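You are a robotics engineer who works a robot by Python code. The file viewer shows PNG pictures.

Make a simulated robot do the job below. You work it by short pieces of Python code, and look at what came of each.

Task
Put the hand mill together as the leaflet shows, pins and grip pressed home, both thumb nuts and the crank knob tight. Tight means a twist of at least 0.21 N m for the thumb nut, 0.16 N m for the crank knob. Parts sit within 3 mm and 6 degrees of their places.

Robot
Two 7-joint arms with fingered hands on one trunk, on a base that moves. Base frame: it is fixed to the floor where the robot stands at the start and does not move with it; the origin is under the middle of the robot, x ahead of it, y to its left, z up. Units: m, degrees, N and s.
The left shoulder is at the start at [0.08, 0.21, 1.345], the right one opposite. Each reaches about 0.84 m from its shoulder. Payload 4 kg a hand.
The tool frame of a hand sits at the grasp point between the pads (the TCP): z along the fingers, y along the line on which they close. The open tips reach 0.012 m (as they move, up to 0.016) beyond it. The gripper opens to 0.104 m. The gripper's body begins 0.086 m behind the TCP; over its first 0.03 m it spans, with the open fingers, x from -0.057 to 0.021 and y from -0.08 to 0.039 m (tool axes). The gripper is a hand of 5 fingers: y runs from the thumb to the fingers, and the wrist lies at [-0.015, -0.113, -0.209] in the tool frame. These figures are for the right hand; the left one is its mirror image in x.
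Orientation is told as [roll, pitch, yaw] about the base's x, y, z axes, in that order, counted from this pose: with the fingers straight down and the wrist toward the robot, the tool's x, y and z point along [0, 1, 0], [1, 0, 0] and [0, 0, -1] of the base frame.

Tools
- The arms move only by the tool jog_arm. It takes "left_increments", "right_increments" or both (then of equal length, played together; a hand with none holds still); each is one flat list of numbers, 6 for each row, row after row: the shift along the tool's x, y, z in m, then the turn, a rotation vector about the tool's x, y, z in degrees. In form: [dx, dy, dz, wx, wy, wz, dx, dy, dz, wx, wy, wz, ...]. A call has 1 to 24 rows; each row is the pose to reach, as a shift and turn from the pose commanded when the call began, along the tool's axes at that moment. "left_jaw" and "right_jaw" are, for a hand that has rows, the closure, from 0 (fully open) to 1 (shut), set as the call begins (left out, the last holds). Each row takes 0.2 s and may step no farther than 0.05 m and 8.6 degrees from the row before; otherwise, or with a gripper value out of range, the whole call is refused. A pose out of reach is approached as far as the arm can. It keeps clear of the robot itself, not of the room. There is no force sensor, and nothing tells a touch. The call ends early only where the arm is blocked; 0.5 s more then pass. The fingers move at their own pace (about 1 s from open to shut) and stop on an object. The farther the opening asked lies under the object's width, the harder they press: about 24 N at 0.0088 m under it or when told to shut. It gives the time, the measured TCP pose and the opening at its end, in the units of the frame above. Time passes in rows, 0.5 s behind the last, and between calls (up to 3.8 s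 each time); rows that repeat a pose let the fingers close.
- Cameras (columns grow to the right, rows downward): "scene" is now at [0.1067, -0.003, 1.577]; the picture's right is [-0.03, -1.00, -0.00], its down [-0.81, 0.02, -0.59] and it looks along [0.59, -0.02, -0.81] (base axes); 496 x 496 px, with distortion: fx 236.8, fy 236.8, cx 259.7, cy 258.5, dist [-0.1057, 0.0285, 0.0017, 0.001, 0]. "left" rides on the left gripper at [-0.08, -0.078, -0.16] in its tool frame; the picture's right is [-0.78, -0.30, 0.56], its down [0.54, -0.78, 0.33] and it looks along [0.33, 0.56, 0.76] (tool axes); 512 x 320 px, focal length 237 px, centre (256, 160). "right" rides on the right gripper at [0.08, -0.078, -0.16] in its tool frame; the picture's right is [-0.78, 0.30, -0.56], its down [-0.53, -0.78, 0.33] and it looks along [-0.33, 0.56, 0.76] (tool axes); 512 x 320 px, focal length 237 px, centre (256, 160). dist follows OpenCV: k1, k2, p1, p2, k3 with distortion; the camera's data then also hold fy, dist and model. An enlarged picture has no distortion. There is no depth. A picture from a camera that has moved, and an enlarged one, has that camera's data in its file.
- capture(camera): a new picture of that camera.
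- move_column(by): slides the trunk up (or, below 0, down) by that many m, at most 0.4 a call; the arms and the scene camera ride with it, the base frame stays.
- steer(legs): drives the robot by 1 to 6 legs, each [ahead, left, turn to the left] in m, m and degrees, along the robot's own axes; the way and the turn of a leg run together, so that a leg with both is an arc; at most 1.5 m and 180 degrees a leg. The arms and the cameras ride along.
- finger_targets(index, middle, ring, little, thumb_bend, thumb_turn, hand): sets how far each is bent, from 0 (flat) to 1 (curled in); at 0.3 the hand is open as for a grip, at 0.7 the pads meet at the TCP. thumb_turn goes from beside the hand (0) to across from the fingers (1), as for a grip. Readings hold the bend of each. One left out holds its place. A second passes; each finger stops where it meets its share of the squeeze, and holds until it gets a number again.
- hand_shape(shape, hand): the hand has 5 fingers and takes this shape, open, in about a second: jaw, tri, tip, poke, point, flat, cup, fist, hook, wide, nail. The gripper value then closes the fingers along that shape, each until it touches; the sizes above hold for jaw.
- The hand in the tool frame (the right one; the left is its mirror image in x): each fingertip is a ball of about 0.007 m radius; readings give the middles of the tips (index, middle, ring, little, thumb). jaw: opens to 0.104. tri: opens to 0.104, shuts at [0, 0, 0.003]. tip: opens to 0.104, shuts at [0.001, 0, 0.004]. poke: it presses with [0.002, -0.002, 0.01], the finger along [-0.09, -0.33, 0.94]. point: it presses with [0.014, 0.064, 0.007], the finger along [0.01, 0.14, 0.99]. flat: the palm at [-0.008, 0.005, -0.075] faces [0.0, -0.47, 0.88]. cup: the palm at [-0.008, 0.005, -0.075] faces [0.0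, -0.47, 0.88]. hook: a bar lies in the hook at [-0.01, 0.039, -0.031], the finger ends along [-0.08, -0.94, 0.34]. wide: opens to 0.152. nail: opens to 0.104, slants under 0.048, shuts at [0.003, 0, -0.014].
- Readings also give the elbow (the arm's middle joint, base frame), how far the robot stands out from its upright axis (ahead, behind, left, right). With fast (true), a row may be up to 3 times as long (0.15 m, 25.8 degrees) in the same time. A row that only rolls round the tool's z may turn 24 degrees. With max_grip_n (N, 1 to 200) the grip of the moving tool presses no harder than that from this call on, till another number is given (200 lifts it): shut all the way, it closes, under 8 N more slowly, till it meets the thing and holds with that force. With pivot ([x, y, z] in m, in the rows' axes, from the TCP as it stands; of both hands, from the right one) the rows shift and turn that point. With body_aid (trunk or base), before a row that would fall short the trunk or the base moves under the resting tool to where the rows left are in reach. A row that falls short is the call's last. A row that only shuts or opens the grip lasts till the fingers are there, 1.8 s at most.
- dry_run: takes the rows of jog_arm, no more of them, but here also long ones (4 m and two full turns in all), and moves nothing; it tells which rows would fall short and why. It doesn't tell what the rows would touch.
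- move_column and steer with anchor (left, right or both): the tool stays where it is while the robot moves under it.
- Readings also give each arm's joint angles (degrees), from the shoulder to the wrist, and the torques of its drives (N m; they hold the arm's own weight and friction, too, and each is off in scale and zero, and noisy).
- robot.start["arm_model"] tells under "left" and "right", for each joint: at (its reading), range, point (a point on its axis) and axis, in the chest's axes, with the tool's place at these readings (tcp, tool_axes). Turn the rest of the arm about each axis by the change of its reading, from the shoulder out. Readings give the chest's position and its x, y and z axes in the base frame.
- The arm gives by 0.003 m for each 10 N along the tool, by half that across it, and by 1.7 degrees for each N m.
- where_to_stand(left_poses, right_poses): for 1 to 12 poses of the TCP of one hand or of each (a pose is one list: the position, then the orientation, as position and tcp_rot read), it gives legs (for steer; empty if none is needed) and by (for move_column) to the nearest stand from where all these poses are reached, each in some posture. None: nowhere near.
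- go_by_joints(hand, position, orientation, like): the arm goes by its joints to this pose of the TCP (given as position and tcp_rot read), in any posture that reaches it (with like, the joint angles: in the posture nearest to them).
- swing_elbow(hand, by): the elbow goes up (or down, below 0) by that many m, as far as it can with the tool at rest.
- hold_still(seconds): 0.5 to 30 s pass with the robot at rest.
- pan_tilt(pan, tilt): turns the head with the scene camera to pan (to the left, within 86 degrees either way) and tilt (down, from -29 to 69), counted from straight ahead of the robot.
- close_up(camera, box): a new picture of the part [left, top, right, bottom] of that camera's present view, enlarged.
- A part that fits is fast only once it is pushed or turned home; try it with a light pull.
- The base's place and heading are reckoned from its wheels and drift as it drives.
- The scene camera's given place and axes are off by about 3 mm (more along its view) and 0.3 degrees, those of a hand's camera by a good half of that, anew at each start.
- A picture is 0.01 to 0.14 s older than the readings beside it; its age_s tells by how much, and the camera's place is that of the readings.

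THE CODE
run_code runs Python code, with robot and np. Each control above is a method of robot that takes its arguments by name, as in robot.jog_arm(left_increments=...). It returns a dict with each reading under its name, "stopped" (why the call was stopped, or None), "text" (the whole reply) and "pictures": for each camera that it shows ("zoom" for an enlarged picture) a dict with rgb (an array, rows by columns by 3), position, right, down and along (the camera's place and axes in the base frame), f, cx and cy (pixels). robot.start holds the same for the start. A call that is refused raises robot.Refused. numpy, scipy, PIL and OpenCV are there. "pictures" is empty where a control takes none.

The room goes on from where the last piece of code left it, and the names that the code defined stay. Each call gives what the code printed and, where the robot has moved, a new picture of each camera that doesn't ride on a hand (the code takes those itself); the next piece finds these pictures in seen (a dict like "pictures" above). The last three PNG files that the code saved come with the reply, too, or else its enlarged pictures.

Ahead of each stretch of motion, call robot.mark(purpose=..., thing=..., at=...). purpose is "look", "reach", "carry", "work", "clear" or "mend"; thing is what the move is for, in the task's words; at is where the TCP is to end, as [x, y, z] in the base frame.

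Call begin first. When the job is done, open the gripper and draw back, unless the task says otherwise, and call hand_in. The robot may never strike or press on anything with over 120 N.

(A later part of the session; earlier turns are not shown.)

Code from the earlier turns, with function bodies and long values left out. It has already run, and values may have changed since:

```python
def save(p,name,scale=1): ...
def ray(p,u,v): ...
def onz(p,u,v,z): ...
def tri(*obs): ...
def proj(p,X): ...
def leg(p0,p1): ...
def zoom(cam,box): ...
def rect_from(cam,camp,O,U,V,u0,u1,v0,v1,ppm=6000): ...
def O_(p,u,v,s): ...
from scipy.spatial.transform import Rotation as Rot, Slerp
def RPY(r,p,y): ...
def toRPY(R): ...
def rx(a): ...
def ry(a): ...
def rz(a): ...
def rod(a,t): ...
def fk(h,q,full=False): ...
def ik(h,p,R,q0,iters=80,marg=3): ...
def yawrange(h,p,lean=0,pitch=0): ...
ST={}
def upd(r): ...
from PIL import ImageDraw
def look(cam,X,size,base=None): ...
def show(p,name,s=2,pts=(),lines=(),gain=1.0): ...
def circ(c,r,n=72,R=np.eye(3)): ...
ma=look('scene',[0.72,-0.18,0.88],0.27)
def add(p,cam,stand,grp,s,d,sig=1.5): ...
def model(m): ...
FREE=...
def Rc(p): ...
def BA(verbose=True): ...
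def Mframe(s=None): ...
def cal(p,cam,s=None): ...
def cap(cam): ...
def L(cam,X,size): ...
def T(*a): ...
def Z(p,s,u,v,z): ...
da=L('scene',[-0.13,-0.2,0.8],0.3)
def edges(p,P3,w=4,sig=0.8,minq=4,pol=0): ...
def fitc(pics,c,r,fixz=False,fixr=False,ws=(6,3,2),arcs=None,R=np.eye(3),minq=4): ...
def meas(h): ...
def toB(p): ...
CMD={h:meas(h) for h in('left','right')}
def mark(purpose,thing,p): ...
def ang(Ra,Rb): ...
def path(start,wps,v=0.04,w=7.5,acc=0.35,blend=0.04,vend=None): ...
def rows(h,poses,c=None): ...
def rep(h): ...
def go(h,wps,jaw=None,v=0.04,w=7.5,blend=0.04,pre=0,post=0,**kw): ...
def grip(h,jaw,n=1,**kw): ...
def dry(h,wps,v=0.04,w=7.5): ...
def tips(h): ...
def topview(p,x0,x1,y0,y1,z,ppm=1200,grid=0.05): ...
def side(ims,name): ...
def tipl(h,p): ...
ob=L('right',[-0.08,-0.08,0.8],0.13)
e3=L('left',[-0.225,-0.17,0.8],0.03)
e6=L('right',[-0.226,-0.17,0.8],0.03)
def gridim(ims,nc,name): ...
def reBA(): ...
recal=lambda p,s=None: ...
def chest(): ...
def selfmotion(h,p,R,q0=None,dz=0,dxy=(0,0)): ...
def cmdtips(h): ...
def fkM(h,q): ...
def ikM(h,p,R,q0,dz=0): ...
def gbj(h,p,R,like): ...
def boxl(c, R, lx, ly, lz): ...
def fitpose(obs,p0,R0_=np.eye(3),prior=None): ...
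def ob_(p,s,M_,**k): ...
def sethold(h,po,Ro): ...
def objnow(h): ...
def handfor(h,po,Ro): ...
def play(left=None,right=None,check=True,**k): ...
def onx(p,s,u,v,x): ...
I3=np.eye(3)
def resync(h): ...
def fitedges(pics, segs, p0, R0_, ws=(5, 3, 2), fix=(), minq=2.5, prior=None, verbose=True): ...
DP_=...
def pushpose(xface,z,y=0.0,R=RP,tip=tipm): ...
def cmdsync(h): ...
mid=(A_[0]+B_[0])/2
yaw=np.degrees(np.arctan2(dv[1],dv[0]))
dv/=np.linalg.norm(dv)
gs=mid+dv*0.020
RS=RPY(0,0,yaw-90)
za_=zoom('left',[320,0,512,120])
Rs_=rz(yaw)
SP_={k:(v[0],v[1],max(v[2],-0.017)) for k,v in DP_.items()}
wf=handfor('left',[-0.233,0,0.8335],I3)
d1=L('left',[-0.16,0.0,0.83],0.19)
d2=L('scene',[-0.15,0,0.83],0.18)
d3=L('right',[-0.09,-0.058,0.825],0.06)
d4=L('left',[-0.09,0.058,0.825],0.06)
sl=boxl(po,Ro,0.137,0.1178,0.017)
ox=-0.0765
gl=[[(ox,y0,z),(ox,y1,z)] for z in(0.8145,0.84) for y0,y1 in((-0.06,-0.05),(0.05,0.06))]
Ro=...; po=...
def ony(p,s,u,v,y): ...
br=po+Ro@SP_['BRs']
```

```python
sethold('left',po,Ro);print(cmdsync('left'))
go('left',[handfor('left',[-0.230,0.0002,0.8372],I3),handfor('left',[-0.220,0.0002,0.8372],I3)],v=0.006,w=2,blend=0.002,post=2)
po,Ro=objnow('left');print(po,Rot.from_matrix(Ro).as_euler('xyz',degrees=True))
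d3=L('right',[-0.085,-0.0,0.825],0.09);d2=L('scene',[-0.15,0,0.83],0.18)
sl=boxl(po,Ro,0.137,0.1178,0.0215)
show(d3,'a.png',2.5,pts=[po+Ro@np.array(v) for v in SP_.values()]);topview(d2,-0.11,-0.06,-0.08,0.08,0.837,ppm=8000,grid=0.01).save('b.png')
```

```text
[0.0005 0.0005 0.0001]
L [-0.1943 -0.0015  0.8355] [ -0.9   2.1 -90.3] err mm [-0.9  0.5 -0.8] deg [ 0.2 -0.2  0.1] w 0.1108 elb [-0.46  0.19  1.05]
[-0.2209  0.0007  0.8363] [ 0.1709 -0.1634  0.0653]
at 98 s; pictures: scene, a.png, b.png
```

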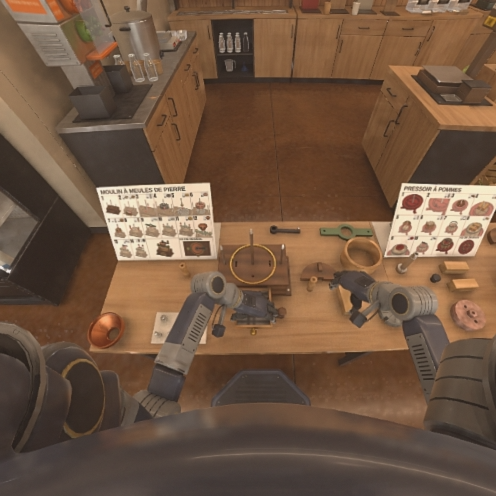

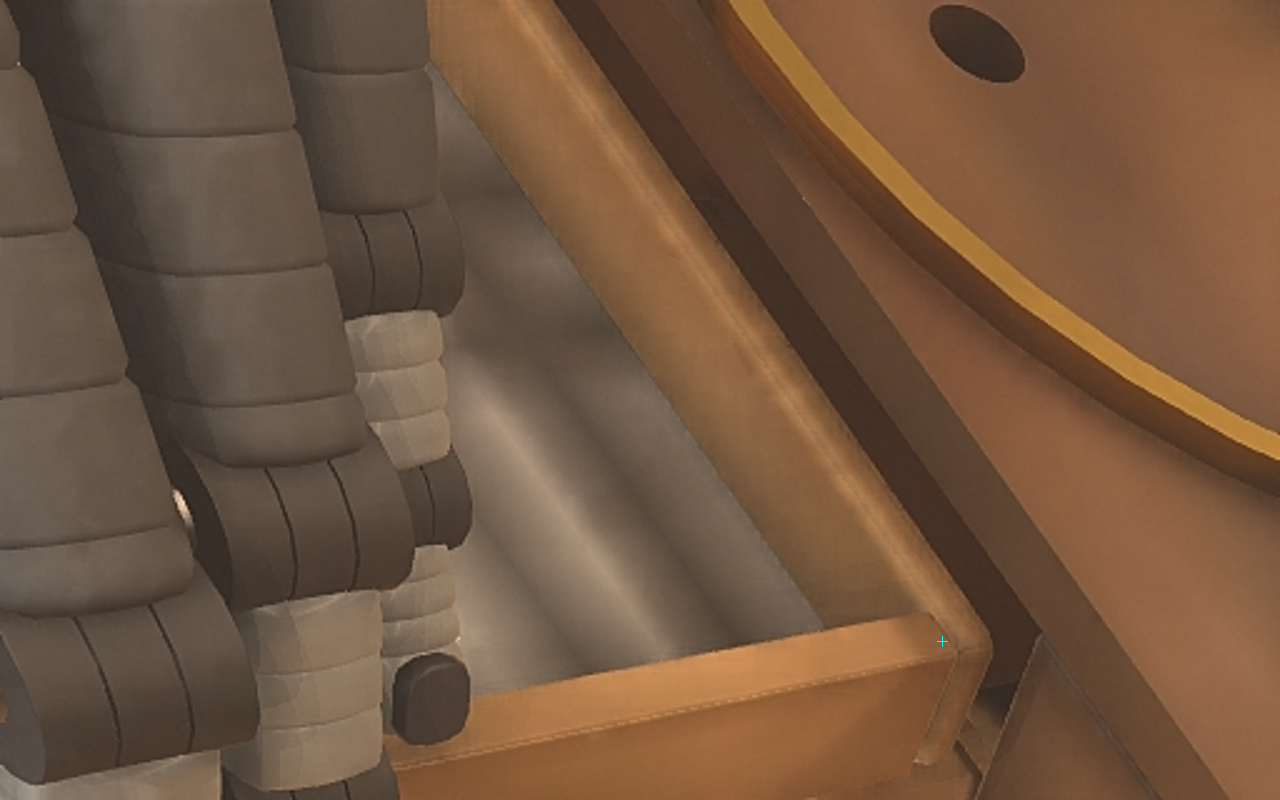

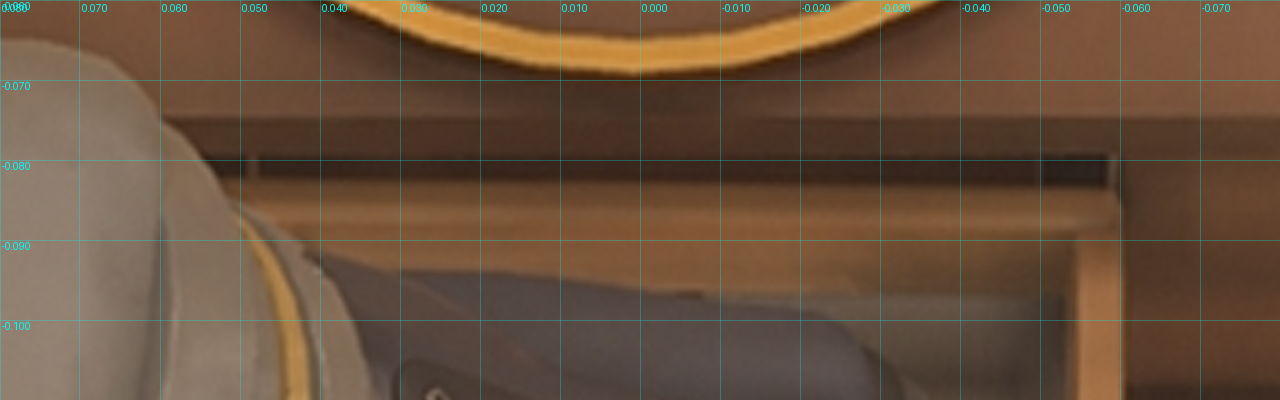

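```python
u,v=proj(d2,[-0.0888,-0.0602,0.837]);X,e=tri((d2,u,v),(d3,957.5/2.5-0.5,653.5/2.5-0.5));print(X,e, ony(d3,2.5,917,778,X[1]))
def planehit(p1,a,b,p2,uv):
    o,da_=ray(p1,*a);_,db_=ray(p1,*b);n=np.cross(da_,db_);o2,d=ray(p2,*uv);return o2+d*((o-o2)@n)/(d@n)
a=proj(d2,[-0.0823,0.045,0.837]);b=proj(d2,[-0.0833,-0.055,0.837])
for uv in((553,0),(760,300),(975,612)): print(planehit(d2,a,b,d3,((uv[0]+.5)/2.5-.5,(uv[1]+.5)/2.5-.5)))
print(ony(d3,2.5,1042,637,-0.0606))
```

```text
[-0.0889 -0.0602  0.8371] [0.0001, 0.0001] [-0.0883 -0.0602  0.8152]
[-0.0835  0.0214  0.839 ]
[-0.0831 -0.0156  0.8375]
[-0.0827 -0.055   0.8357]
[-0.0783 -0.0606  0.8373]
at 98 s; pictures: none, as the robot has not moved
```

```python
c=cap('left');im=show(c,None,1.6);d=ImageDraw.Draw(im)
for u,v in[(497,437),(520,432),(413,222),(490,293)]: d.line([u-4,v,u+4,v],fill=(0,255,255));d.line([u,v-4,u,v+4],fill=(0,255,255))
d5=L('right',[-0.215,-0.0,0.83],0.13)
side([im.crop((250,150,650,512)).resize((800,724)),show(d5,None,2,pts=[po+Ro@np.array(v) for v in SP_.values()])],'a.png');print(ST['left_fingertips'])
```

```text
[[-0.0059, 0.0637, 0.0008], [0.0096, 0.0627, 0.0037], [0.0267, 0.0623, 0.0004], [0.0429, 0.0532, -0.0175], [-0.001, -0.0655, -0.0011]]
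at 98 s; pictures: a.png
```

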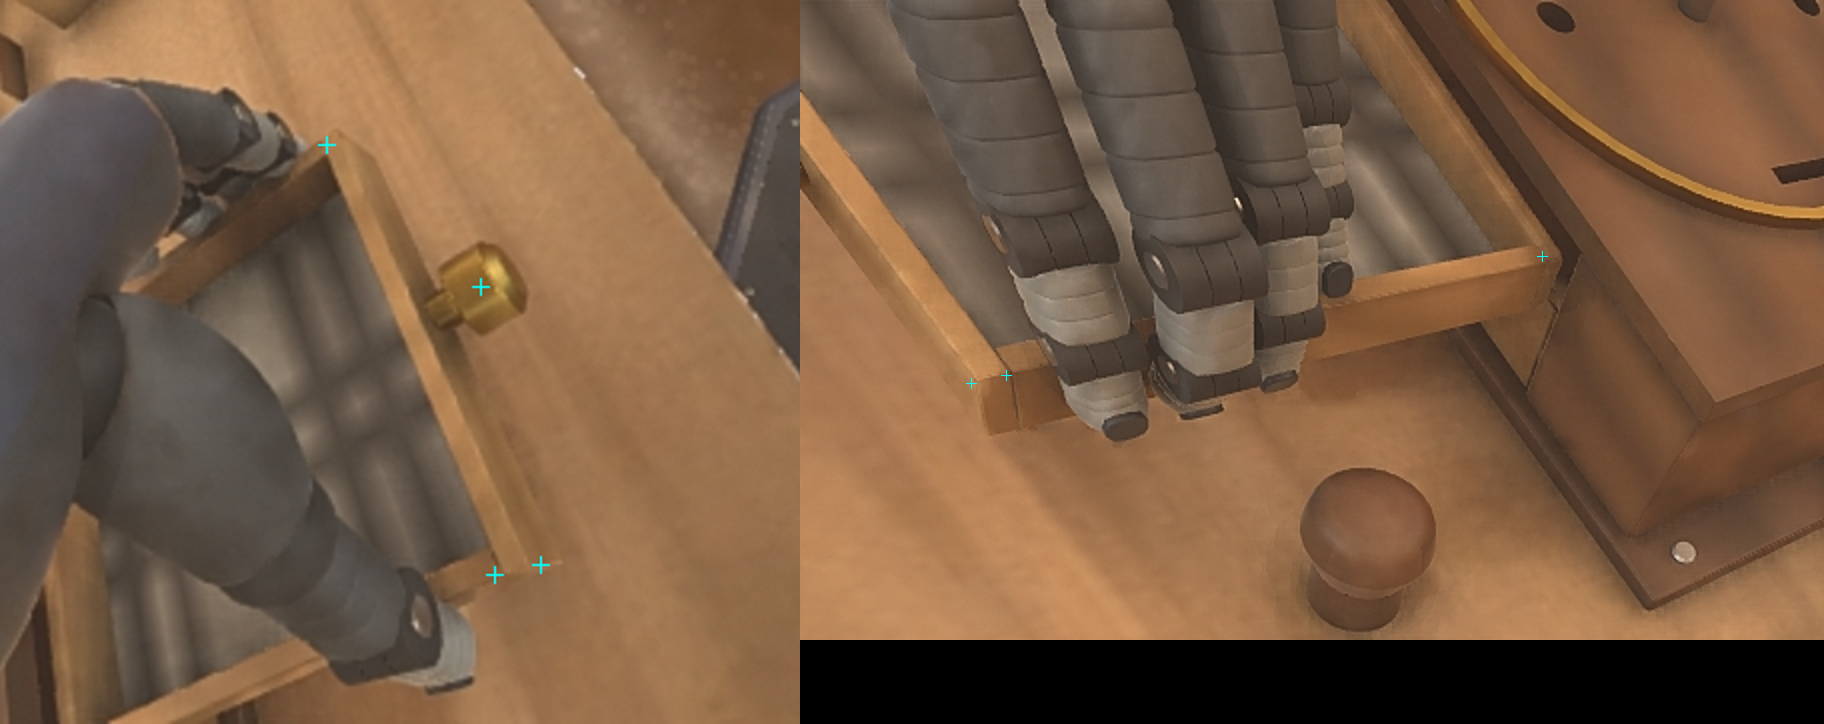

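```python
print(T((recal(da),2,414,846),(recal(e3),1,345,250),(recal(e6),1,174,222)),FREE['dFL'])
o_=recal(ob);print(onx(o_,2,686,573,-0.084),onx(o_,2,681,591,-0.084))
print(T((recal(ma) if 'raw' in ma else cal(ma,'scene'),2,898,819),(o_,2,681,591)))
u,v=proj(d2,[-0.0888,-0.0602,0.837])
print('FR side',ony(d5,2,1011-800,373,-0.0595),ony(d5,2,1018-800,428,-0.0595))
```

```text
(array([-0.232 , -0.1721,  0.7571]), [0.0005, 0.0005, 0.0004]) [-0.2273 -0.1713  0.7978]
[-0.084  -0.1378  0.7687] [-0.084  -0.1394  0.7622]
(array([-0.0852, -0.1392,  0.7636]), [0.0002, 0.0002])
FR side [-0.2145 -0.0595  0.8388] [-0.2153 -0.0595  0.8192]
at 98 s; pictures: none, as the robot has not moved
```

```python
ZT=0.760
topview(d2,-0.23,-0.2,-0.08,0.08,0.8385,ppm=8000,grid=0.01).save('c.png')
Ro=rz(0.3)@ry(0.3)@rx(2.0);po=np.array([-0.0889,-0.0602,0.8371])-Ro@SP_['BRs'];print(po)
sethold('left',po,Ro)
p_,R_=meas('left');off=(CMD['left'][0]-p_)*0.5
w=handfor('left',[-0.2195,0.0,0.8368],I3)
go('left',[(w[0]+off,w[1])],v=0.004,w=1,post=2)
po,Ro=objnow('left');print(po,Rot.from_matrix(Ro).as_euler('xyz',degrees=True))
d3=L('right',[-0.085,-0.04,0.825],0.06);d2=L('scene',[-0.15,0,0.83],0.18)
show(d3,'a.png',1.8,pts=[po+Ro@np.array(v) for v in SP_.values()]);gridim([topview(d2,-0.10,-0.07,-0.08,0.08,0.837,ppm=8000,grid=0.01),topview(d2,-0.23,-0.2,-0.08,0.08,0.837,ppm=8000,grid=0.01)],1,'b.png')
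```

```text
[-0.2208 -0.002   0.8398]
L [-0.1917 -0.0004  0.8329] [ -0.6   0.  -90.4] err mm [ 0.8 -0.4 -0.1] deg [-0.1  0.   0.2] w 0.1108 elb [-0.47  0.19  1.05]
[-0.2182 -0.0007  0.8371] [-0.103   0.0219  0.1886]
at 100 s; pictures: scene, c.png, a.png, b.png
```

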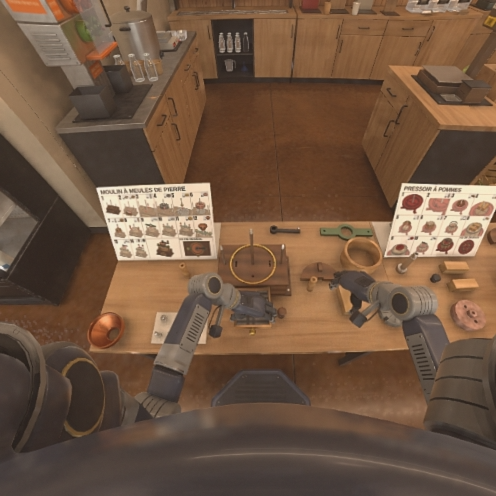

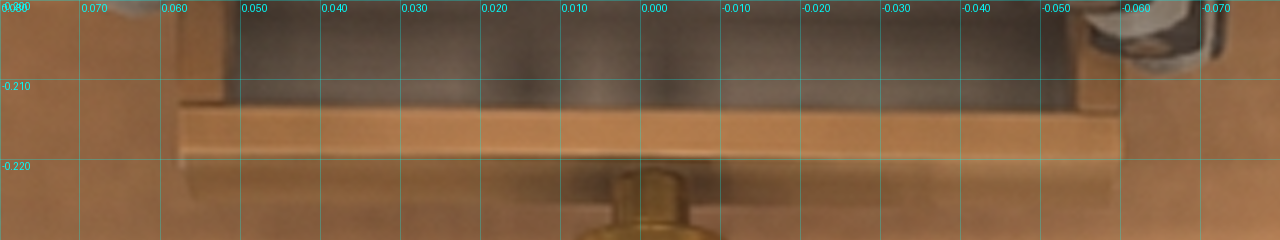

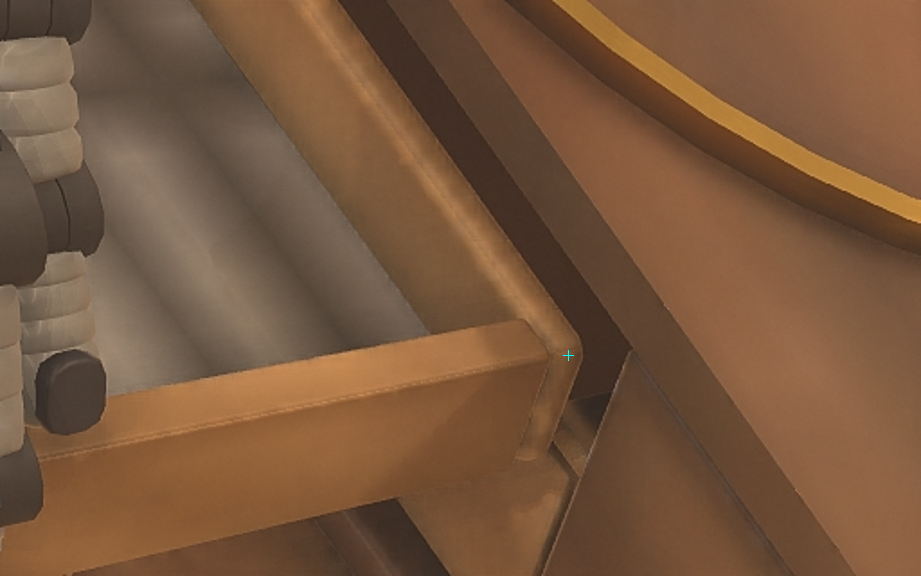

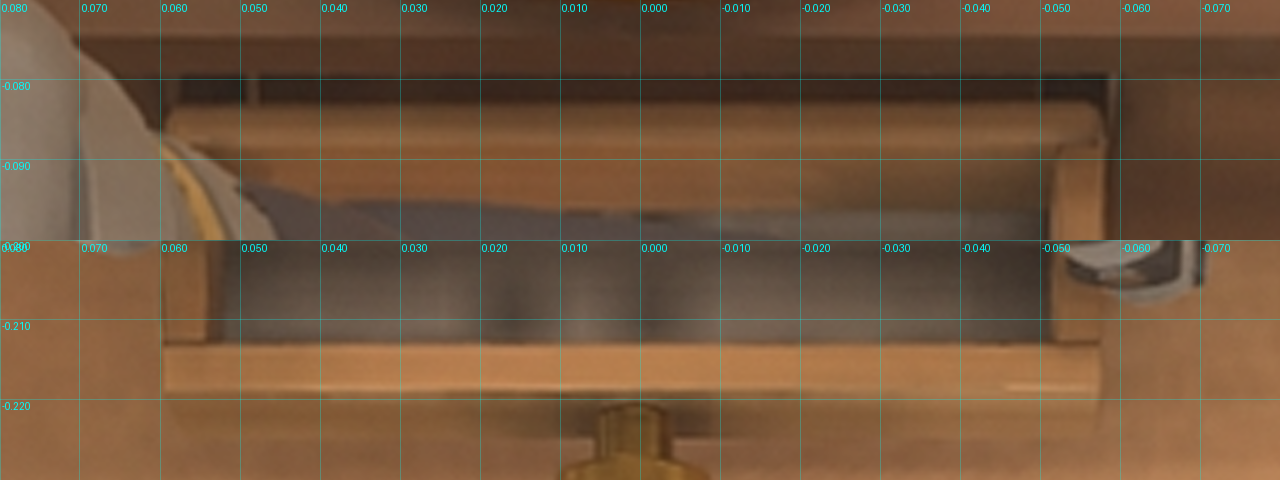

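```python
u,v=proj(d2,[-0.088,-0.0578,0.837]);X,e=tri((d2,u,v),(d3,549.5/1.8-0.5,359.5/1.8-0.5));print(X,e, ony(d3,1.8,517,466,X[1]))
dz=np.clip(0.8368-X[2],-0.002,0.002);print(dz)
p_,R_=CMD['left']
go('left',[(p_+[0.002,-0.0006,dz],R_),(p_+[0.014,-0.0006,dz],R_)],v=0.004,blend=0.001,post=1)
d3=L('right',[-0.085,-0.04,0.825],0.06);d2=L('scene',[-0.15,0,0.83],0.18)
show(d3,'a.png',1.5);gridim([topview(d2,-0.10,-0.07,-0.08,0.08,0.837,ppm=6000,grid=0.01),topview(d2,-0.22,-0.19,-0.08,0.08,0.837,ppm=6000,grid=0.01)],1,'b.png')
```

```text
[-0.0874 -0.0578  0.8352] [0.0002, 0.0002] [-0.0867 -0.0578  0.8144]
0.0016142676690207303
L [-0.1784 -0.0024  0.834 ] [ -0.6   0.  -90.4] err mm [ 0.1 -1.8 -0.6] deg [-0.1  0.   0.2] w 0.1106 elb [-0.45  0.2   1.04]
at 102 s; pictures: scene, a.png, b.png
```

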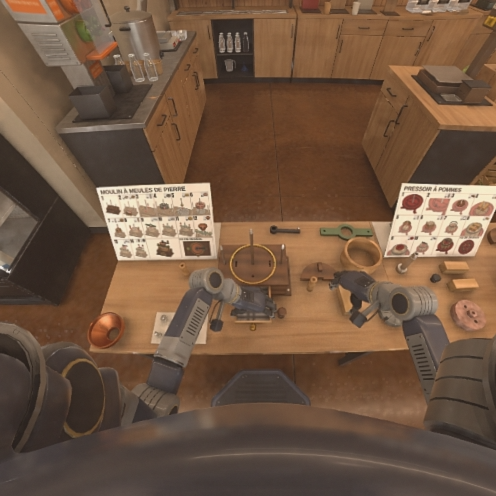

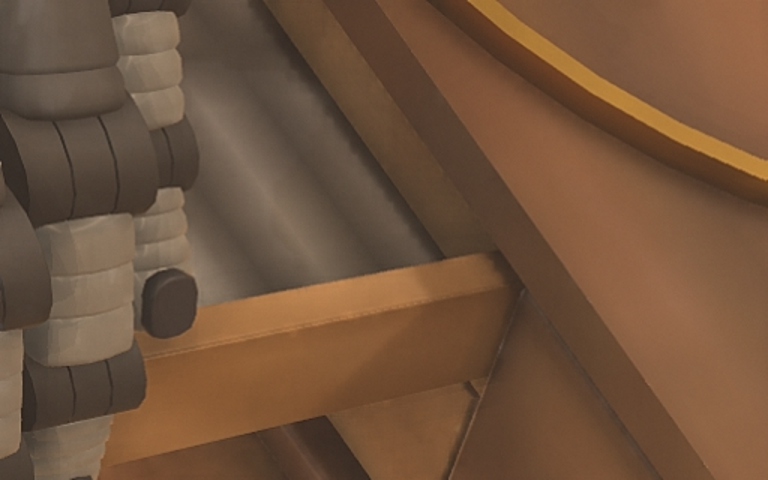

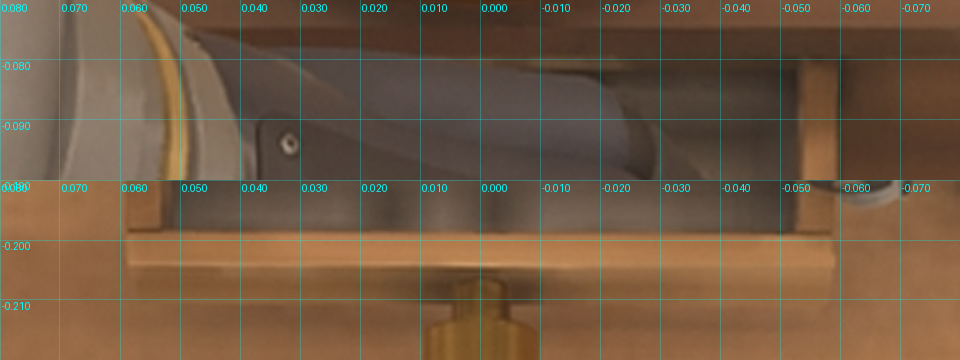

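```python
p_,R_=CMD['left']
go('left',[(p_+[0.0385,0.0008,-0.0003],R_)],v=0.012)
mark('clear','sieve',p_+[0.02,0,0.045])
grip('left',0.11)
p_,R_=CMD['left']
go('left',[(p_+[-0.003,0,0.03],R_),(p_+[-0.03,0.0,0.05],RPY(0,-5,-75))],v=0.025,quiet=True)
tipL=np.array([0.011,0.007,0.004]);RPL=rz(-15)@RPY(0,-36,0)
pp=lambda x,z:(np.array([x,0,z])-RPL@tipL,RPL)
mark('work','sieve',pp(-0.1085,0.826)[0])
go('left',[pp(-0.215,0.862),pp(-0.208,0.826)],jaw=0.985,v=0.02,post=1,max_grip_n=24)
print(tips('left'),ST['left_joint angles'])
d2=L('scene',[-0.13,0,0.82],0.15);d3=L('right',[-0.15,0,0.825],0.13)
side([show(d3,None,1.8,lines=tipl('left',d3)),show(d2,None,1.2)],'a.png')
```

```text
L [-0.1395 -0.0014  0.8337] [ -0.6   0.  -90.4] err mm [ 0.5 -1.6 -0.6] deg [-0.1  0.   0.2] w 0.1108 elb [-0.41  0.21  1.05]
L [-0.1395 -0.0012  0.834 ] [ -0.6   0.  -90.4] err mm [ 0.5 -1.4 -0.3] deg [-0.1  0.   0.2] w 0.1349 elb [-0.41  0.21  1.05]
L [-0.2185 -0.0082  0.8265] [  0.2 -36.1 -15.2] err mm [0.1 0.4 1.4] deg [ 0.1 -0.1 -0.1] w 0.0384 elb [-0.59  0.26  1.09]
[[-0.2017 -0.0191  0.8346]
 [-0.1909 -0.0039  0.8402]
 [-0.1916  0.0131  0.8418]
 [-0.1931  0.0287  0.8541]
 [-0.2396 -0.0025  0.8062]] [-21.0, -28.6, -23.5, 79.5, 54.4, 37.0, -51.5]
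at 113 s; pictures: scene, a.png
```

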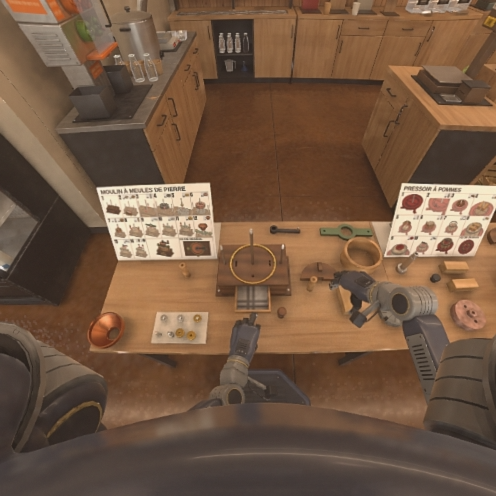

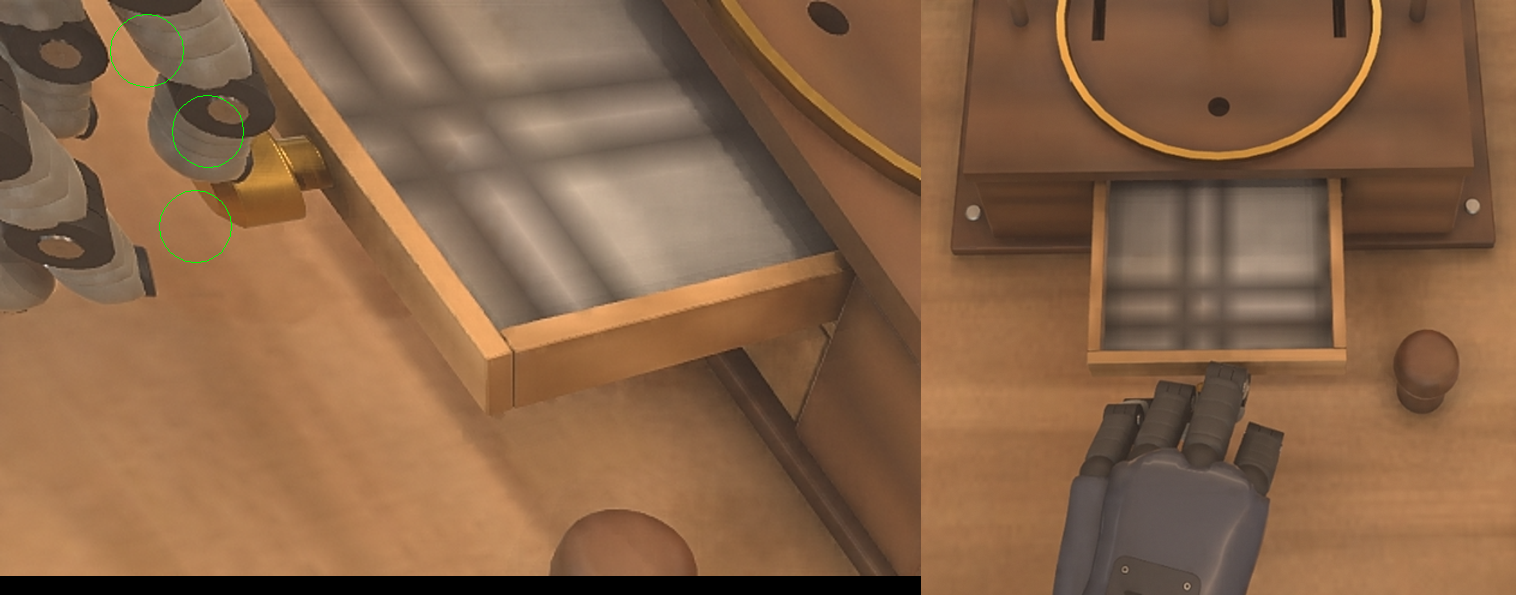

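```python
go('left',[pp(-0.219,0.828)],jaw=0.985,v=0.01,post=3)
print(tips('left'),ST['left_bend'])
d2=L('scene',[-0.13,0,0.82],0.15);d3=L('right',[-0.17,0,0.825],0.13)
side([show(d3,None,1.6,lines=tipl('left',d3)),show(d2,None,1.05)],'a.png')
```

```text
L [-0.231  -0.0079  0.8259] [  0.1 -35.9 -15.1] err mm [-1.4  0.7 -1.2] deg [ 0.1  0.1 -0. ] w 0.0 elb [-0.59  0.26  1.1 ]
[[-0.2256 -0.0159  0.8247]
 [-0.2233  0.0006  0.8259]
 [-0.22    0.0177  0.8272]
 [-0.2223  0.0353  0.8382]
 [-0.2287 -0.0062  0.8256]] [0.69, 0.71, 0.71, 0.71, 0.7, 1.0]
at 116 s; pictures: scene, a.png
```

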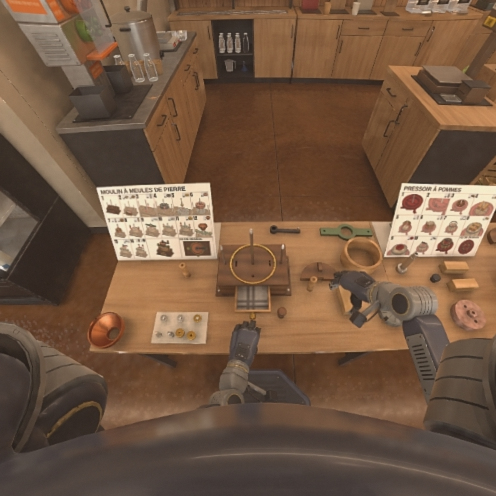

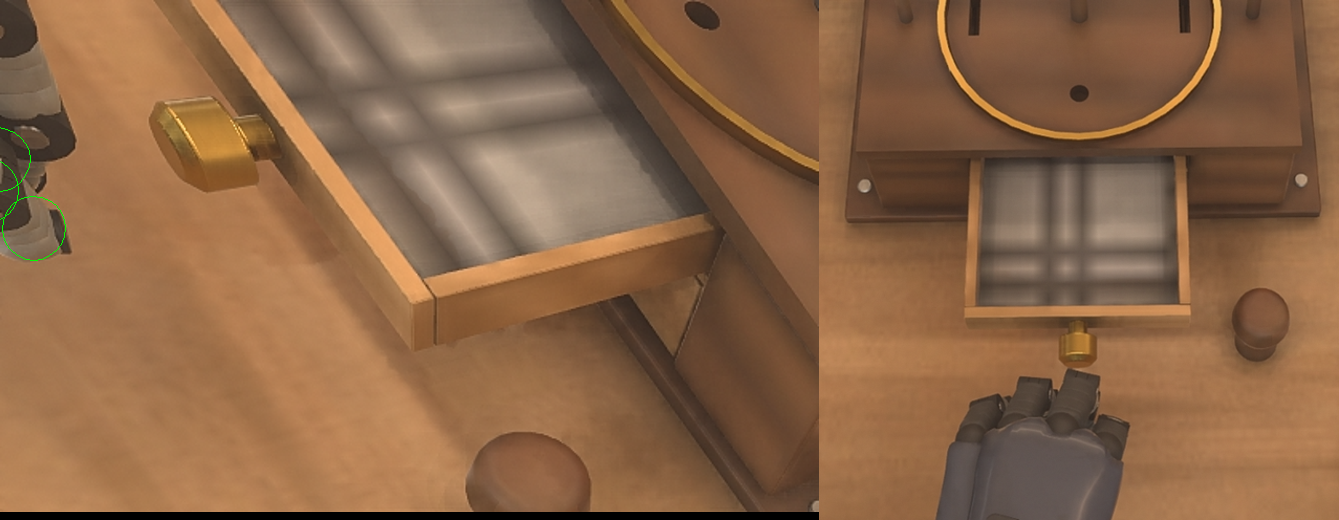

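```python
p_,R_=CMD['left'];t=tips('left')[1]
go('left',[(p_+[0.03,0,-0.002],R_),(p_+[-0.1115-t[0],0,-0.001],R_)],v=0.016,post=1)
print(tips('left')[1])
d2=L('scene',[-0.09,0,0.80],0.13);d3=L('right',[-0.09,-0.03,0.815],0.07)
side([show(d3,None,1.6),topview(d2,-0.11,-0.06,-0.08,0.08,0.825,ppm=6000,grid=0.01)],'a.png')
```

```text
L [-0.1189 -0.0087  0.8255] [  0.1 -35.9 -15.1] err mm [-1.1 -0.2 -0.6] deg [ 0.1  0.1 -0. ] w 0.0 elb [-0.54  0.22  1.06]
[-0.1117  0.0009  0.826 ]
at 118 s; pictures: scene, a.png
```

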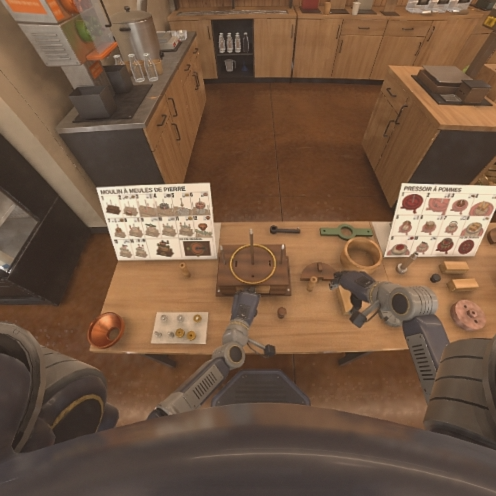

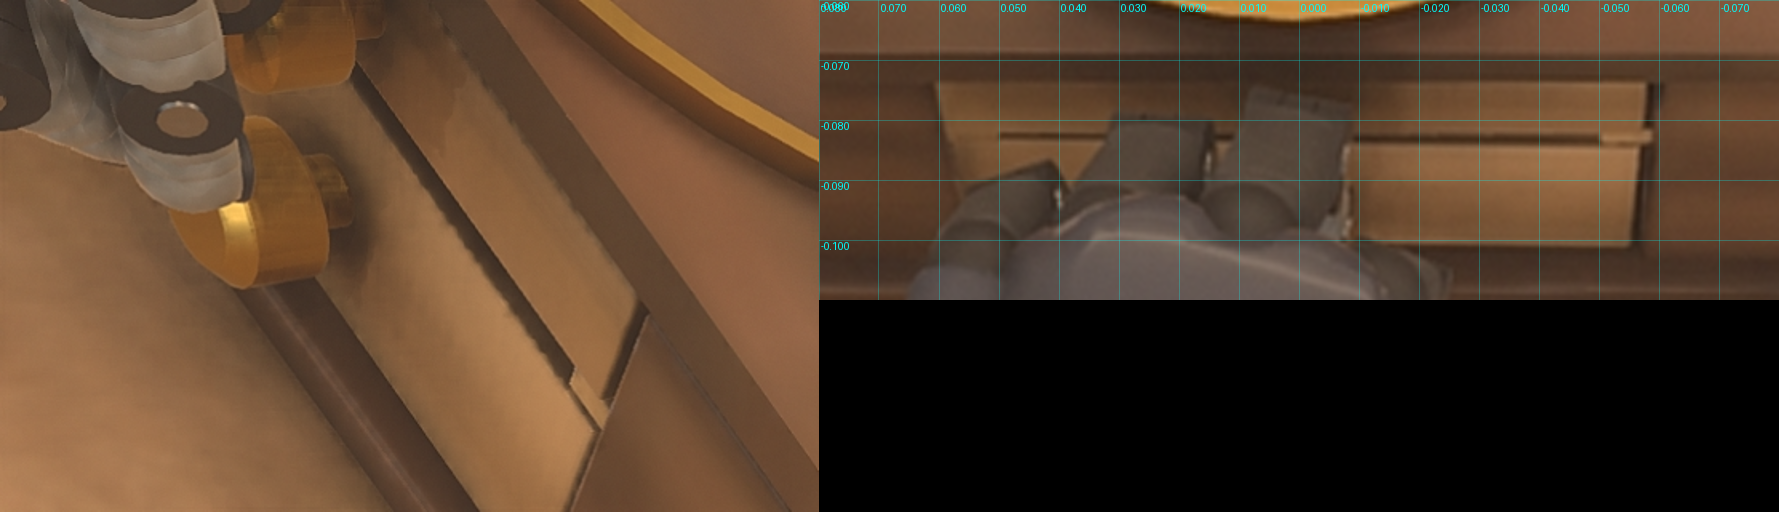

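```python
P1=FREE['p1'].copy();P2=FREE['p2'].copy();print(P1,P2)
RP1=RPY(0,0,-20)
mark('reach','first pin',P1+[0,0,0.04])
p_,R_=CMD['left']
go('left',[(p_+[-0.045,0.005,0.015],R_),([-0.2,0.15,0.87],RPY(0,-10,-20)),(P1+[0,0,0.045],RP1)],jaw=0.6)
r=upd(robot.hand_shape(shape='tri',hand='left'));print(r['left_fingertips'],r['left_bend'],ST['left_joint angles'],cmdsync('left'))
k1=L('left',P1-[0,0.02,0.015],0.07);k2=L('scene',P1-[0,0.04,0.015],0.1)
side([show(k1,None,2,pts=[P1,P2]),show(k2,None,1.3,pts=[P1,P2])],'a.png')
```

```text
[-0.2269  0.3242  0.796 ] [-0.2267  0.2791  0.7951]
L [-0.227   0.3258  0.8405] [  0.1   0.  -20.1] err mm [-0.1  1.6 -0.5] deg [ 0.1 -0.  -0.1] w 0.0615 elb [-0.53  0.15  1.06]
[[-0.0081, 0.058, 0.0024], [0.009, 0.0584, 0.0031], [0.0251, -0.0077, -0.0502], [0.0369, -0.0087, -0.0573], [0.0002, -0.0592, 0.0026]] [0.31, 0.31, 0.92, 0.93, 0.33, 0.98] [16.4, -15.1, 33.5, 96.9, 44.3, -72.9, -76.6] [-0.0002 -0.0002  0.0009]
at 122 s; pictures: scene, a.png
```

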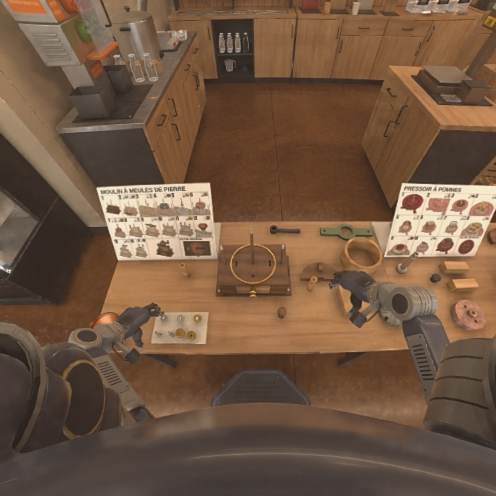

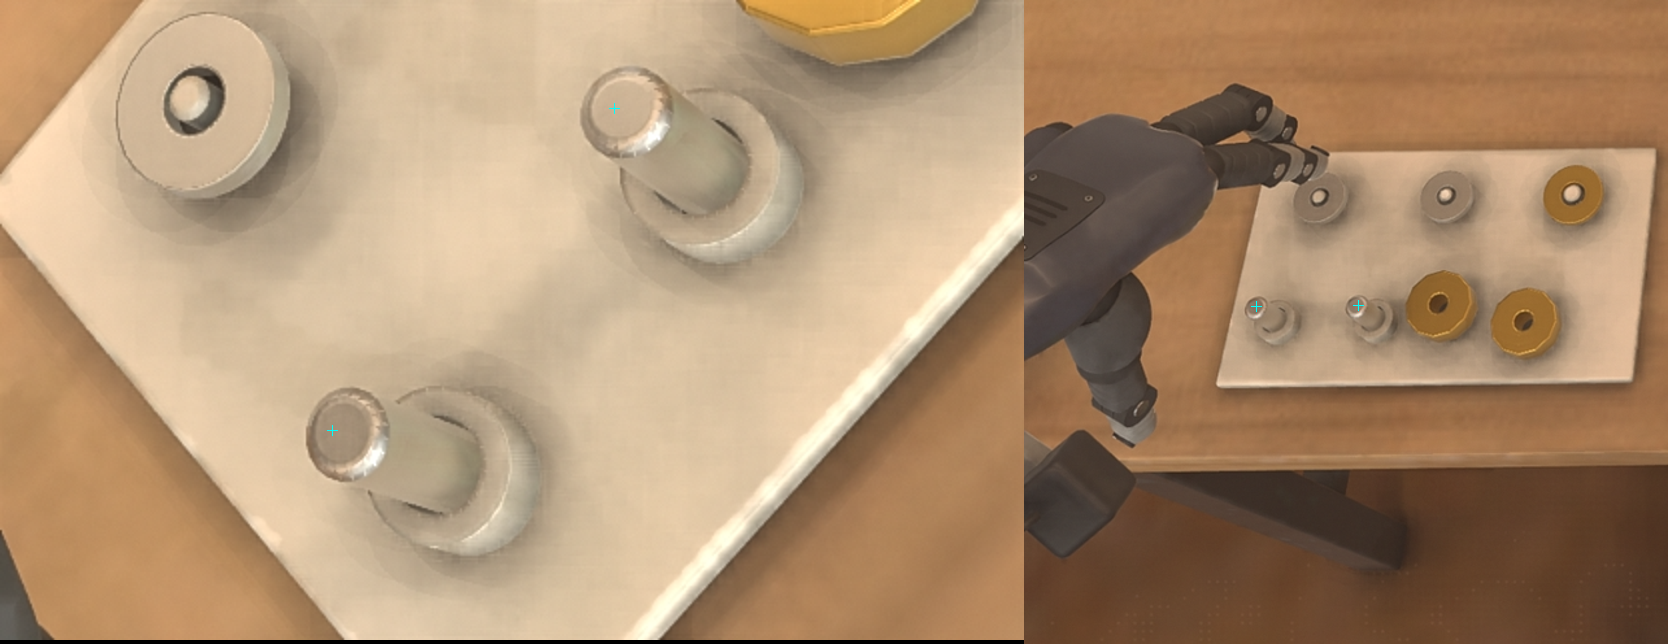

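```python
add(k1['raw'],'left','C','C4l',2,dict(p1=(343,433),p2=(623,109),w1=(190,98)),3)
add(k2['raw'],'scene','C','C4s',1.3,dict(p1=(232,307),p2=(332,305),w1=(296,197),w2=(422,194),wb=(550,192),n1=(414,303),n2=(499,320),c2=(631,149),c3=(608,380),c4=(193,385)),1.2)
k3=L('left',[-0.2,0.22,0.78],0.08)
g=reBA();print({k:FREE[k] for k in('p1','p2','w1','w2','wb','n1','n2','c1')})
k1=recal(k1);k3=recal(k3)
show(k3,'a.png',2,pts=[FREE[k] for k in('p1','p2','w1','w2','wb','n1','n2','c2','c3')])
```

```text
rms 0.8297799529477587 [('Cs', 'oTR', array([ 3.6, -2.4])), ('Bs', 'oBR', array([-2.3,  1.2])), ('Bs', 'oTL', array([-3.3, -0.1])), ('Br', 'oBL', array([-5.4,  2.6])), ('Br', 'pFL', array([ 3.3, -3.3])), ('C2r', 'pFR', array([3.4, 0.5])), ('C2r', 'oBR', array([-1.3,  2.8])), ('C2l', 'scFR', array([-2.9,  0.8])), ('C2l', 'stR', array([ 0.3, -3.3])), ('C3s', 'rLi', array([-0.6,  3.1])), ('C3s', 'rRi', array([-0.2,  2.9]))]
{'zt': 0.8538, 'hx': 0.0494, 'sy': 0.0977, 'zs': 0.9635, 'zsp': 1.0451, 'tx': 0.0828, 'ty': 0.1195, 'sx': 0.0118, 'syi': 0.0565, 'syo': 0.0624, 'scx': 0.0651, 'scy': 0.1288, 'scz': 0.7703, 'px': 0.084, 'py': 0.1392, 'pz': 0.7691, 'ox': 0.0779, 'oy': 0.0606, 'ozt': 0.8351, 'ry': 0.0508, 'rz': 0.8142, 'rx': 0.0766}
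{'B': array([  0.6856,  -0.1988, 180.1042,   0.0013]), 'C': array([  0.6863,  -0.2004, 180.0628,  -0.    ]), 'D': array([  0.6993,  -0.177 , 178.8076,  -0.0004])}
scene [-1.1584  2.6981 -2.3825] [ 0.0273 -0.0655  0.1157]
left [-0.0201 -1.1972 -1.4518] [ 0.0189 -0.1903 -0.1079]
right [-0.5609  1.8872  0.4243] [ 0.001  -0.0965 -0.1081]
{'p1': array([-0.227 ,  0.3241,  0.7956]), 'p2': array([-0.2269,  0.2791,  0.7953]), 'w1': array([-0.1711,  0.3141,  0.7766]), 'w2': array([-0.1708,  0.2543,  0.7766]), 'wb': array([-0.1706,  0.194 ,  0.7768]), 'n1': array([-0.2223,  0.248 ,  0.7807]), 'n2': array([-0.2309,  0.208 ,  0.782 ]), 'c1': array([-0.1451,  0.348 ,  0.7634])}
at 122 s; pictures: a.png
```

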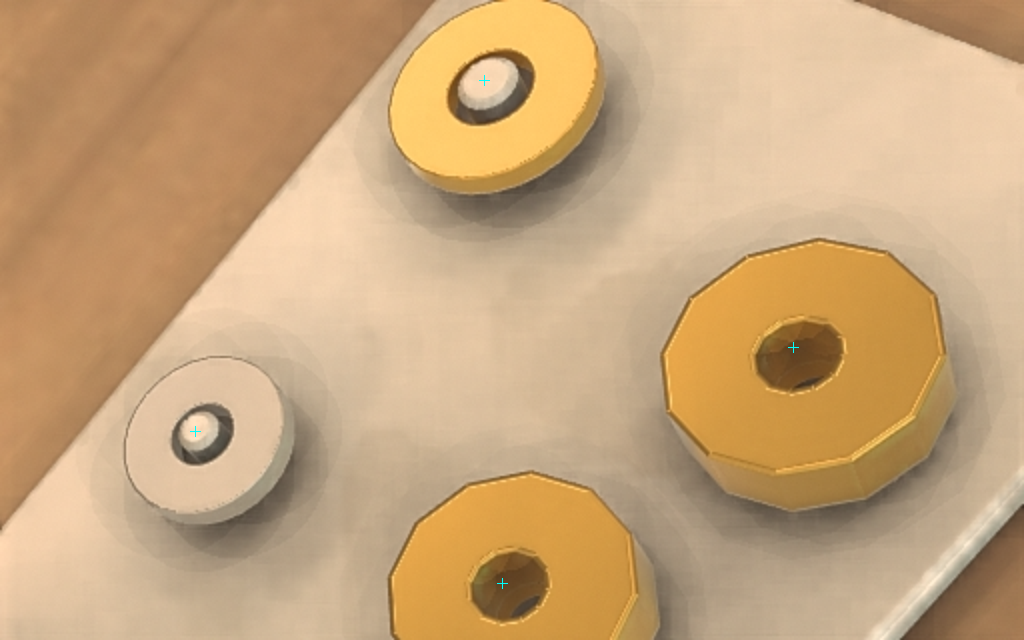

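```python
P1=FREE['p1'].copy();P2=FREE['p2'].copy()
def settle(h,target,tol=0.0006,n=1):
    # one small correction so that the measured place meets the target
    p,R=meas(h);e=np.array(target)-p
    if np.linalg.norm(e)>tol: play(**{h:[(CMD[h][0]+e,CMD[h][1])]*n})
g1=np.r_[P1[:2],0.7905]-RP1@[0.0004,0.0018,0]
mark('reach','first pin',g1)
off=CMD['left'][0]-meas('left')[0];off[2]=0
go('left',[(g1+0.5*off+[0,0,0.03],RP1),(g1+0.5*off,RP1)],jaw=0.68,v=0.012,post=1)
print((meas('left')[0]-g1)*1000,ST['left_fingertips'])
grip('left',1.0,max_grip_n=15)
print(ST['left_fingertips']);print(tips('left')[[0,1,4]])
k1=L('left',P1-[0,0,0.012],0.06);k2=L('scene',P1-[0,0.0,0.015],0.1)
side([show(k1,None,2,pts=[P1,P1-[0,0,0.032]]),show(k2,None,1.3,pts=[P1])],'a.png')
```

```text
L [-0.2298  0.323   0.7894] [  0.2   0.  -20.2] err mm [-0.9 -0.4 -1.1] deg [ 0.2 -0.1 -0.2] w 0.0328 elb [-0.52  0.15  1.06]
[-0.967  -1.3716 -1.1   ] [[-0.0083, 0.0238, 0.0033], [0.0092, 0.0244, 0.0044], [0.0249, -0.007, -0.0548], [0.0355, -0.0077, -0.0619], [0.0004, -0.0245, 0.0025]]
L [-0.2298  0.3231  0.7893] [  0.2   0.  -20.2] err mm [-0.9 -0.3 -1.2] deg [ 0.2 -0.1 -0.2] w 0.0006 elb [-0.52  0.15  1.06]
[[-0.0091, 0.0023, 0.0024], [0.0091, 0.0089, 0.0038], [0.0246, -0.0076, -0.06], [0.0362, -0.008, -0.0658], [-0.0023, -0.0055, 0.0019]]
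[[-0.2308  0.3138  0.7869]
 [-0.2183  0.3286  0.7855]
 [-0.2358  0.3228  0.7874]]
at 127 s; pictures: scene, a.png
```

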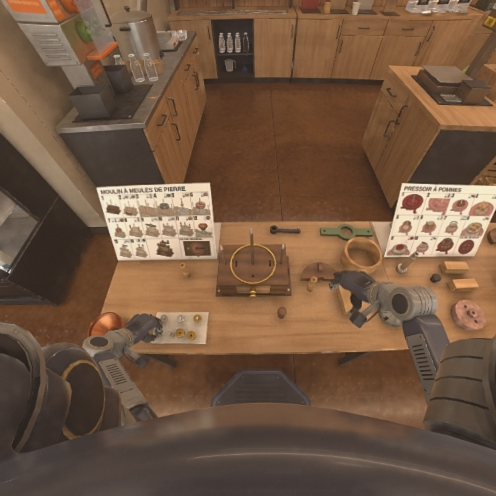

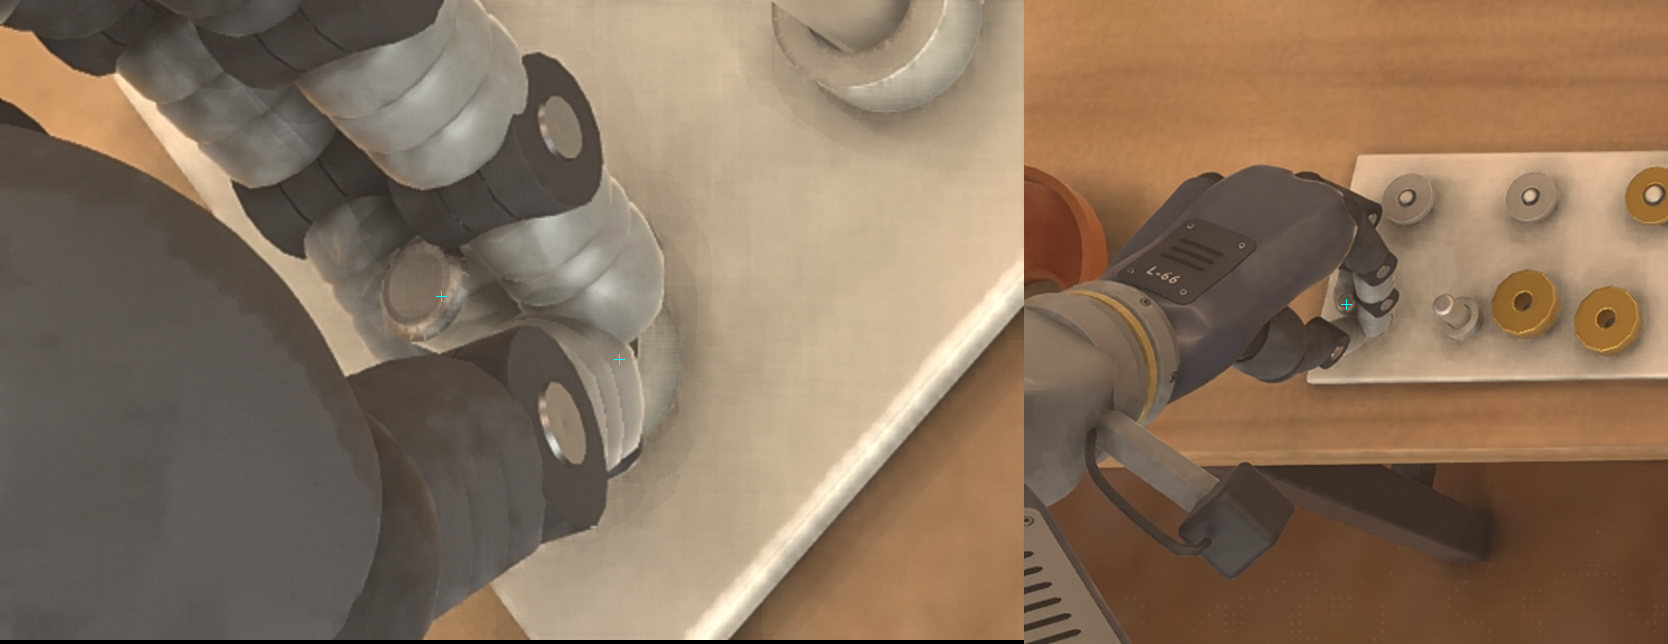

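```python
def handcaps(h,T_=None):
    s=1 if h=='right' else -1;T_=np.array(ST[h+'_fingertips'] if T_ is None else T_,float)*[s,1,1];C=[]
    mcp=np.array([[0.012,0.024,-0.078],[-0.008,0.029,-0.075],[-0.027,0.024,-0.080],[-0.045,0.016,-0.088]])
    l1=[0.040,0.044,0.041,0.036];l2=[0.046,0.046,0.046,0.044]
    for i in range(4):
        d=T_[i]-mcp[i];D=np.linalg.norm(d);u=d/D;l2i=min(l2[i],0.030+0.2*D);a=(l1[i]**2-l2i**2+D*D)/(2*D);hh=np.sqrt(max(l1[i]**2-a*a,0))
        n=np.array([0,u[2],-u[1]]);n/=np.linalg.norm(n);pip=mcp[i]+a*u+hh*n
        dip=(pip+T_[i])/2+0.004*n
        C+=[('f%d'%i,mcp[i],pip,0.0095),('f%d'%i,pip,dip,0.0088),('f%d'%i,dip,T_[i],0.0078)]
        C.append(('palm',mcp[i]+[0,-0.003,-0.003],np.array([-0.015+0.6*(mcp[i][0]+0.015),-0.05,-0.132]),0.013))
    tb=np.array([0.003,-0.042,-0.098]);yy=T_[4][1];tm=np.array([0.001,-0.034+0.33*yy,-0.05]);ti=np.array([0,-0.017+0.78*yy,T_[4][2]-0.018])
    C+=[('thumb',tb,tm,0.017),('thumb',tm,ti,0.011),('thumb',ti,T_[4],0.0085)]
    C+=[('wrist',np.array([-0.015,-0.068,-0.15]),np.array([-0.015,-0.113,-0.209]),0.039)]
    C+=[('cam',np.array([0.084,-0.085,-0.169]),np.array([0.085,-0.087,-0.172]),0.024),('cam',np.array([0.085,-0.09,-0.175]),np.array([0.0,-0.085,-0.175]),0.009)]
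    return [(n,a*[s,1,1],b*[s,1,1],r) for n,a,b,r in C]
def caplines(h,p):
    P,R=meas(h);out=[]
    for n,a,b,r in handcaps(h):
        a=P+R@a;b=P+R@b;v=(a+b)/2-p['position'];v/=np.linalg.norm(v);u=b-a;u-=v*(u@v);u/=np.linalg.norm(u)+1e-9;w=np.cross(v,u)
        t=np.linspace(-np.pi/2,np.pi/2,9);o=[b+r*(np.cos(x)*u+np.sin(x)*w) for x in t]+[a-r*(np.cos(x)*u+np.sin(x)*w) for x in t];out.append(o+[o[0]])
    return out
def segd(a,b,c,d):
    t=np.linspace(0,1,15)[:,None];P=a+t*(b-a);v=d-c;s=np.clip((P-c)@v/max(v@v,1e-12),0,1);return np.linalg.norm(P-c-s[:,None]*v,axis=1).min()
OBST={'spindle':([0,0,0.854],[0,0,1.041],0.005),'studL':([0,0.0977,0.854],[0,0.0977,0.96],0.004),'studR':([0,-0.0977,0.854],[0,-0.0977,0.96],0.004)}
def clear(h,poses,T_=None,ob=None,floor=None):
    C=handcaps(h,T_);best={}
    for k,(p,R) in enumerate(poses):
        for n,a,b,r in C:
            a=p+R@a;b=p+R@b
            for on,(c,d,ro) in (ob or OBST).items():
                x=segd(a,b,np.array(c,float),np.array(d,float))-r-ro
                if on not in best or x<best[on][0]: best[on]=(round(float(x),4),n,k)
            if floor is not None:
                x=min(a[2],b[2])-r-floor
                if 'floor' not in best or x<best['floor'][0]: best['floor']=(round(float(x),4),n,k)
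    return best
a1=L('scene',meas('left')[0]+[-0.04,0,0.1],0.27);a2=L('scene',meas('right')[0]+[-0.03,0,0.1],0.27);a3=L('right',meas('left')[0]+[-0.04,0,0.1],0.3)
side([show(a1,None,1.6,lines=caplines('left',a1)),show(a2,None,1.6,lines=caplines('right',a2))],'a.png')
```

```text
Traceback (most recent call last):
  File "code73", line 38, in <module>
    a1=L('scene',meas('left')[0]+[-0.04,0,0.1],0.27);a2=L('scene',meas('right')[0]+[-0.03,0,0.1],0.27);a3=L('right',meas('left')[0]+[-0.04,0,0.1],0.3)
                                                                                                          ~^^^^^^^^^^^^^^^^^^^^^^^^^^^^^^^^^^^^^^^^^^^
  File "code25", line 11, in L
    return cal(look(cam,X,size,cap(cam)),cam)
               ~~~~^^^^^^^^^^^^^^^^^^^^^
  File "code22", line 8, in look
    z=zoom(cam,[x0,y0,x0+w,y0+h]);z['cam']=cam;return z
  File "code16", line 3, in zoom
    return robot.close_up(camera=cam,box=[int(round(b)) for b in box])['pictures']['zoom']
           ~~~~~~~~~~~~~~^^^^^^^^^^^^^^^^^^^^^^^^^^^^^^^^^^^^^^^^^^^^^
Refused: -391 is not a number from 0 to 512
at 127 s; pictures: 316_zoom.png, 318_zoom.png
```

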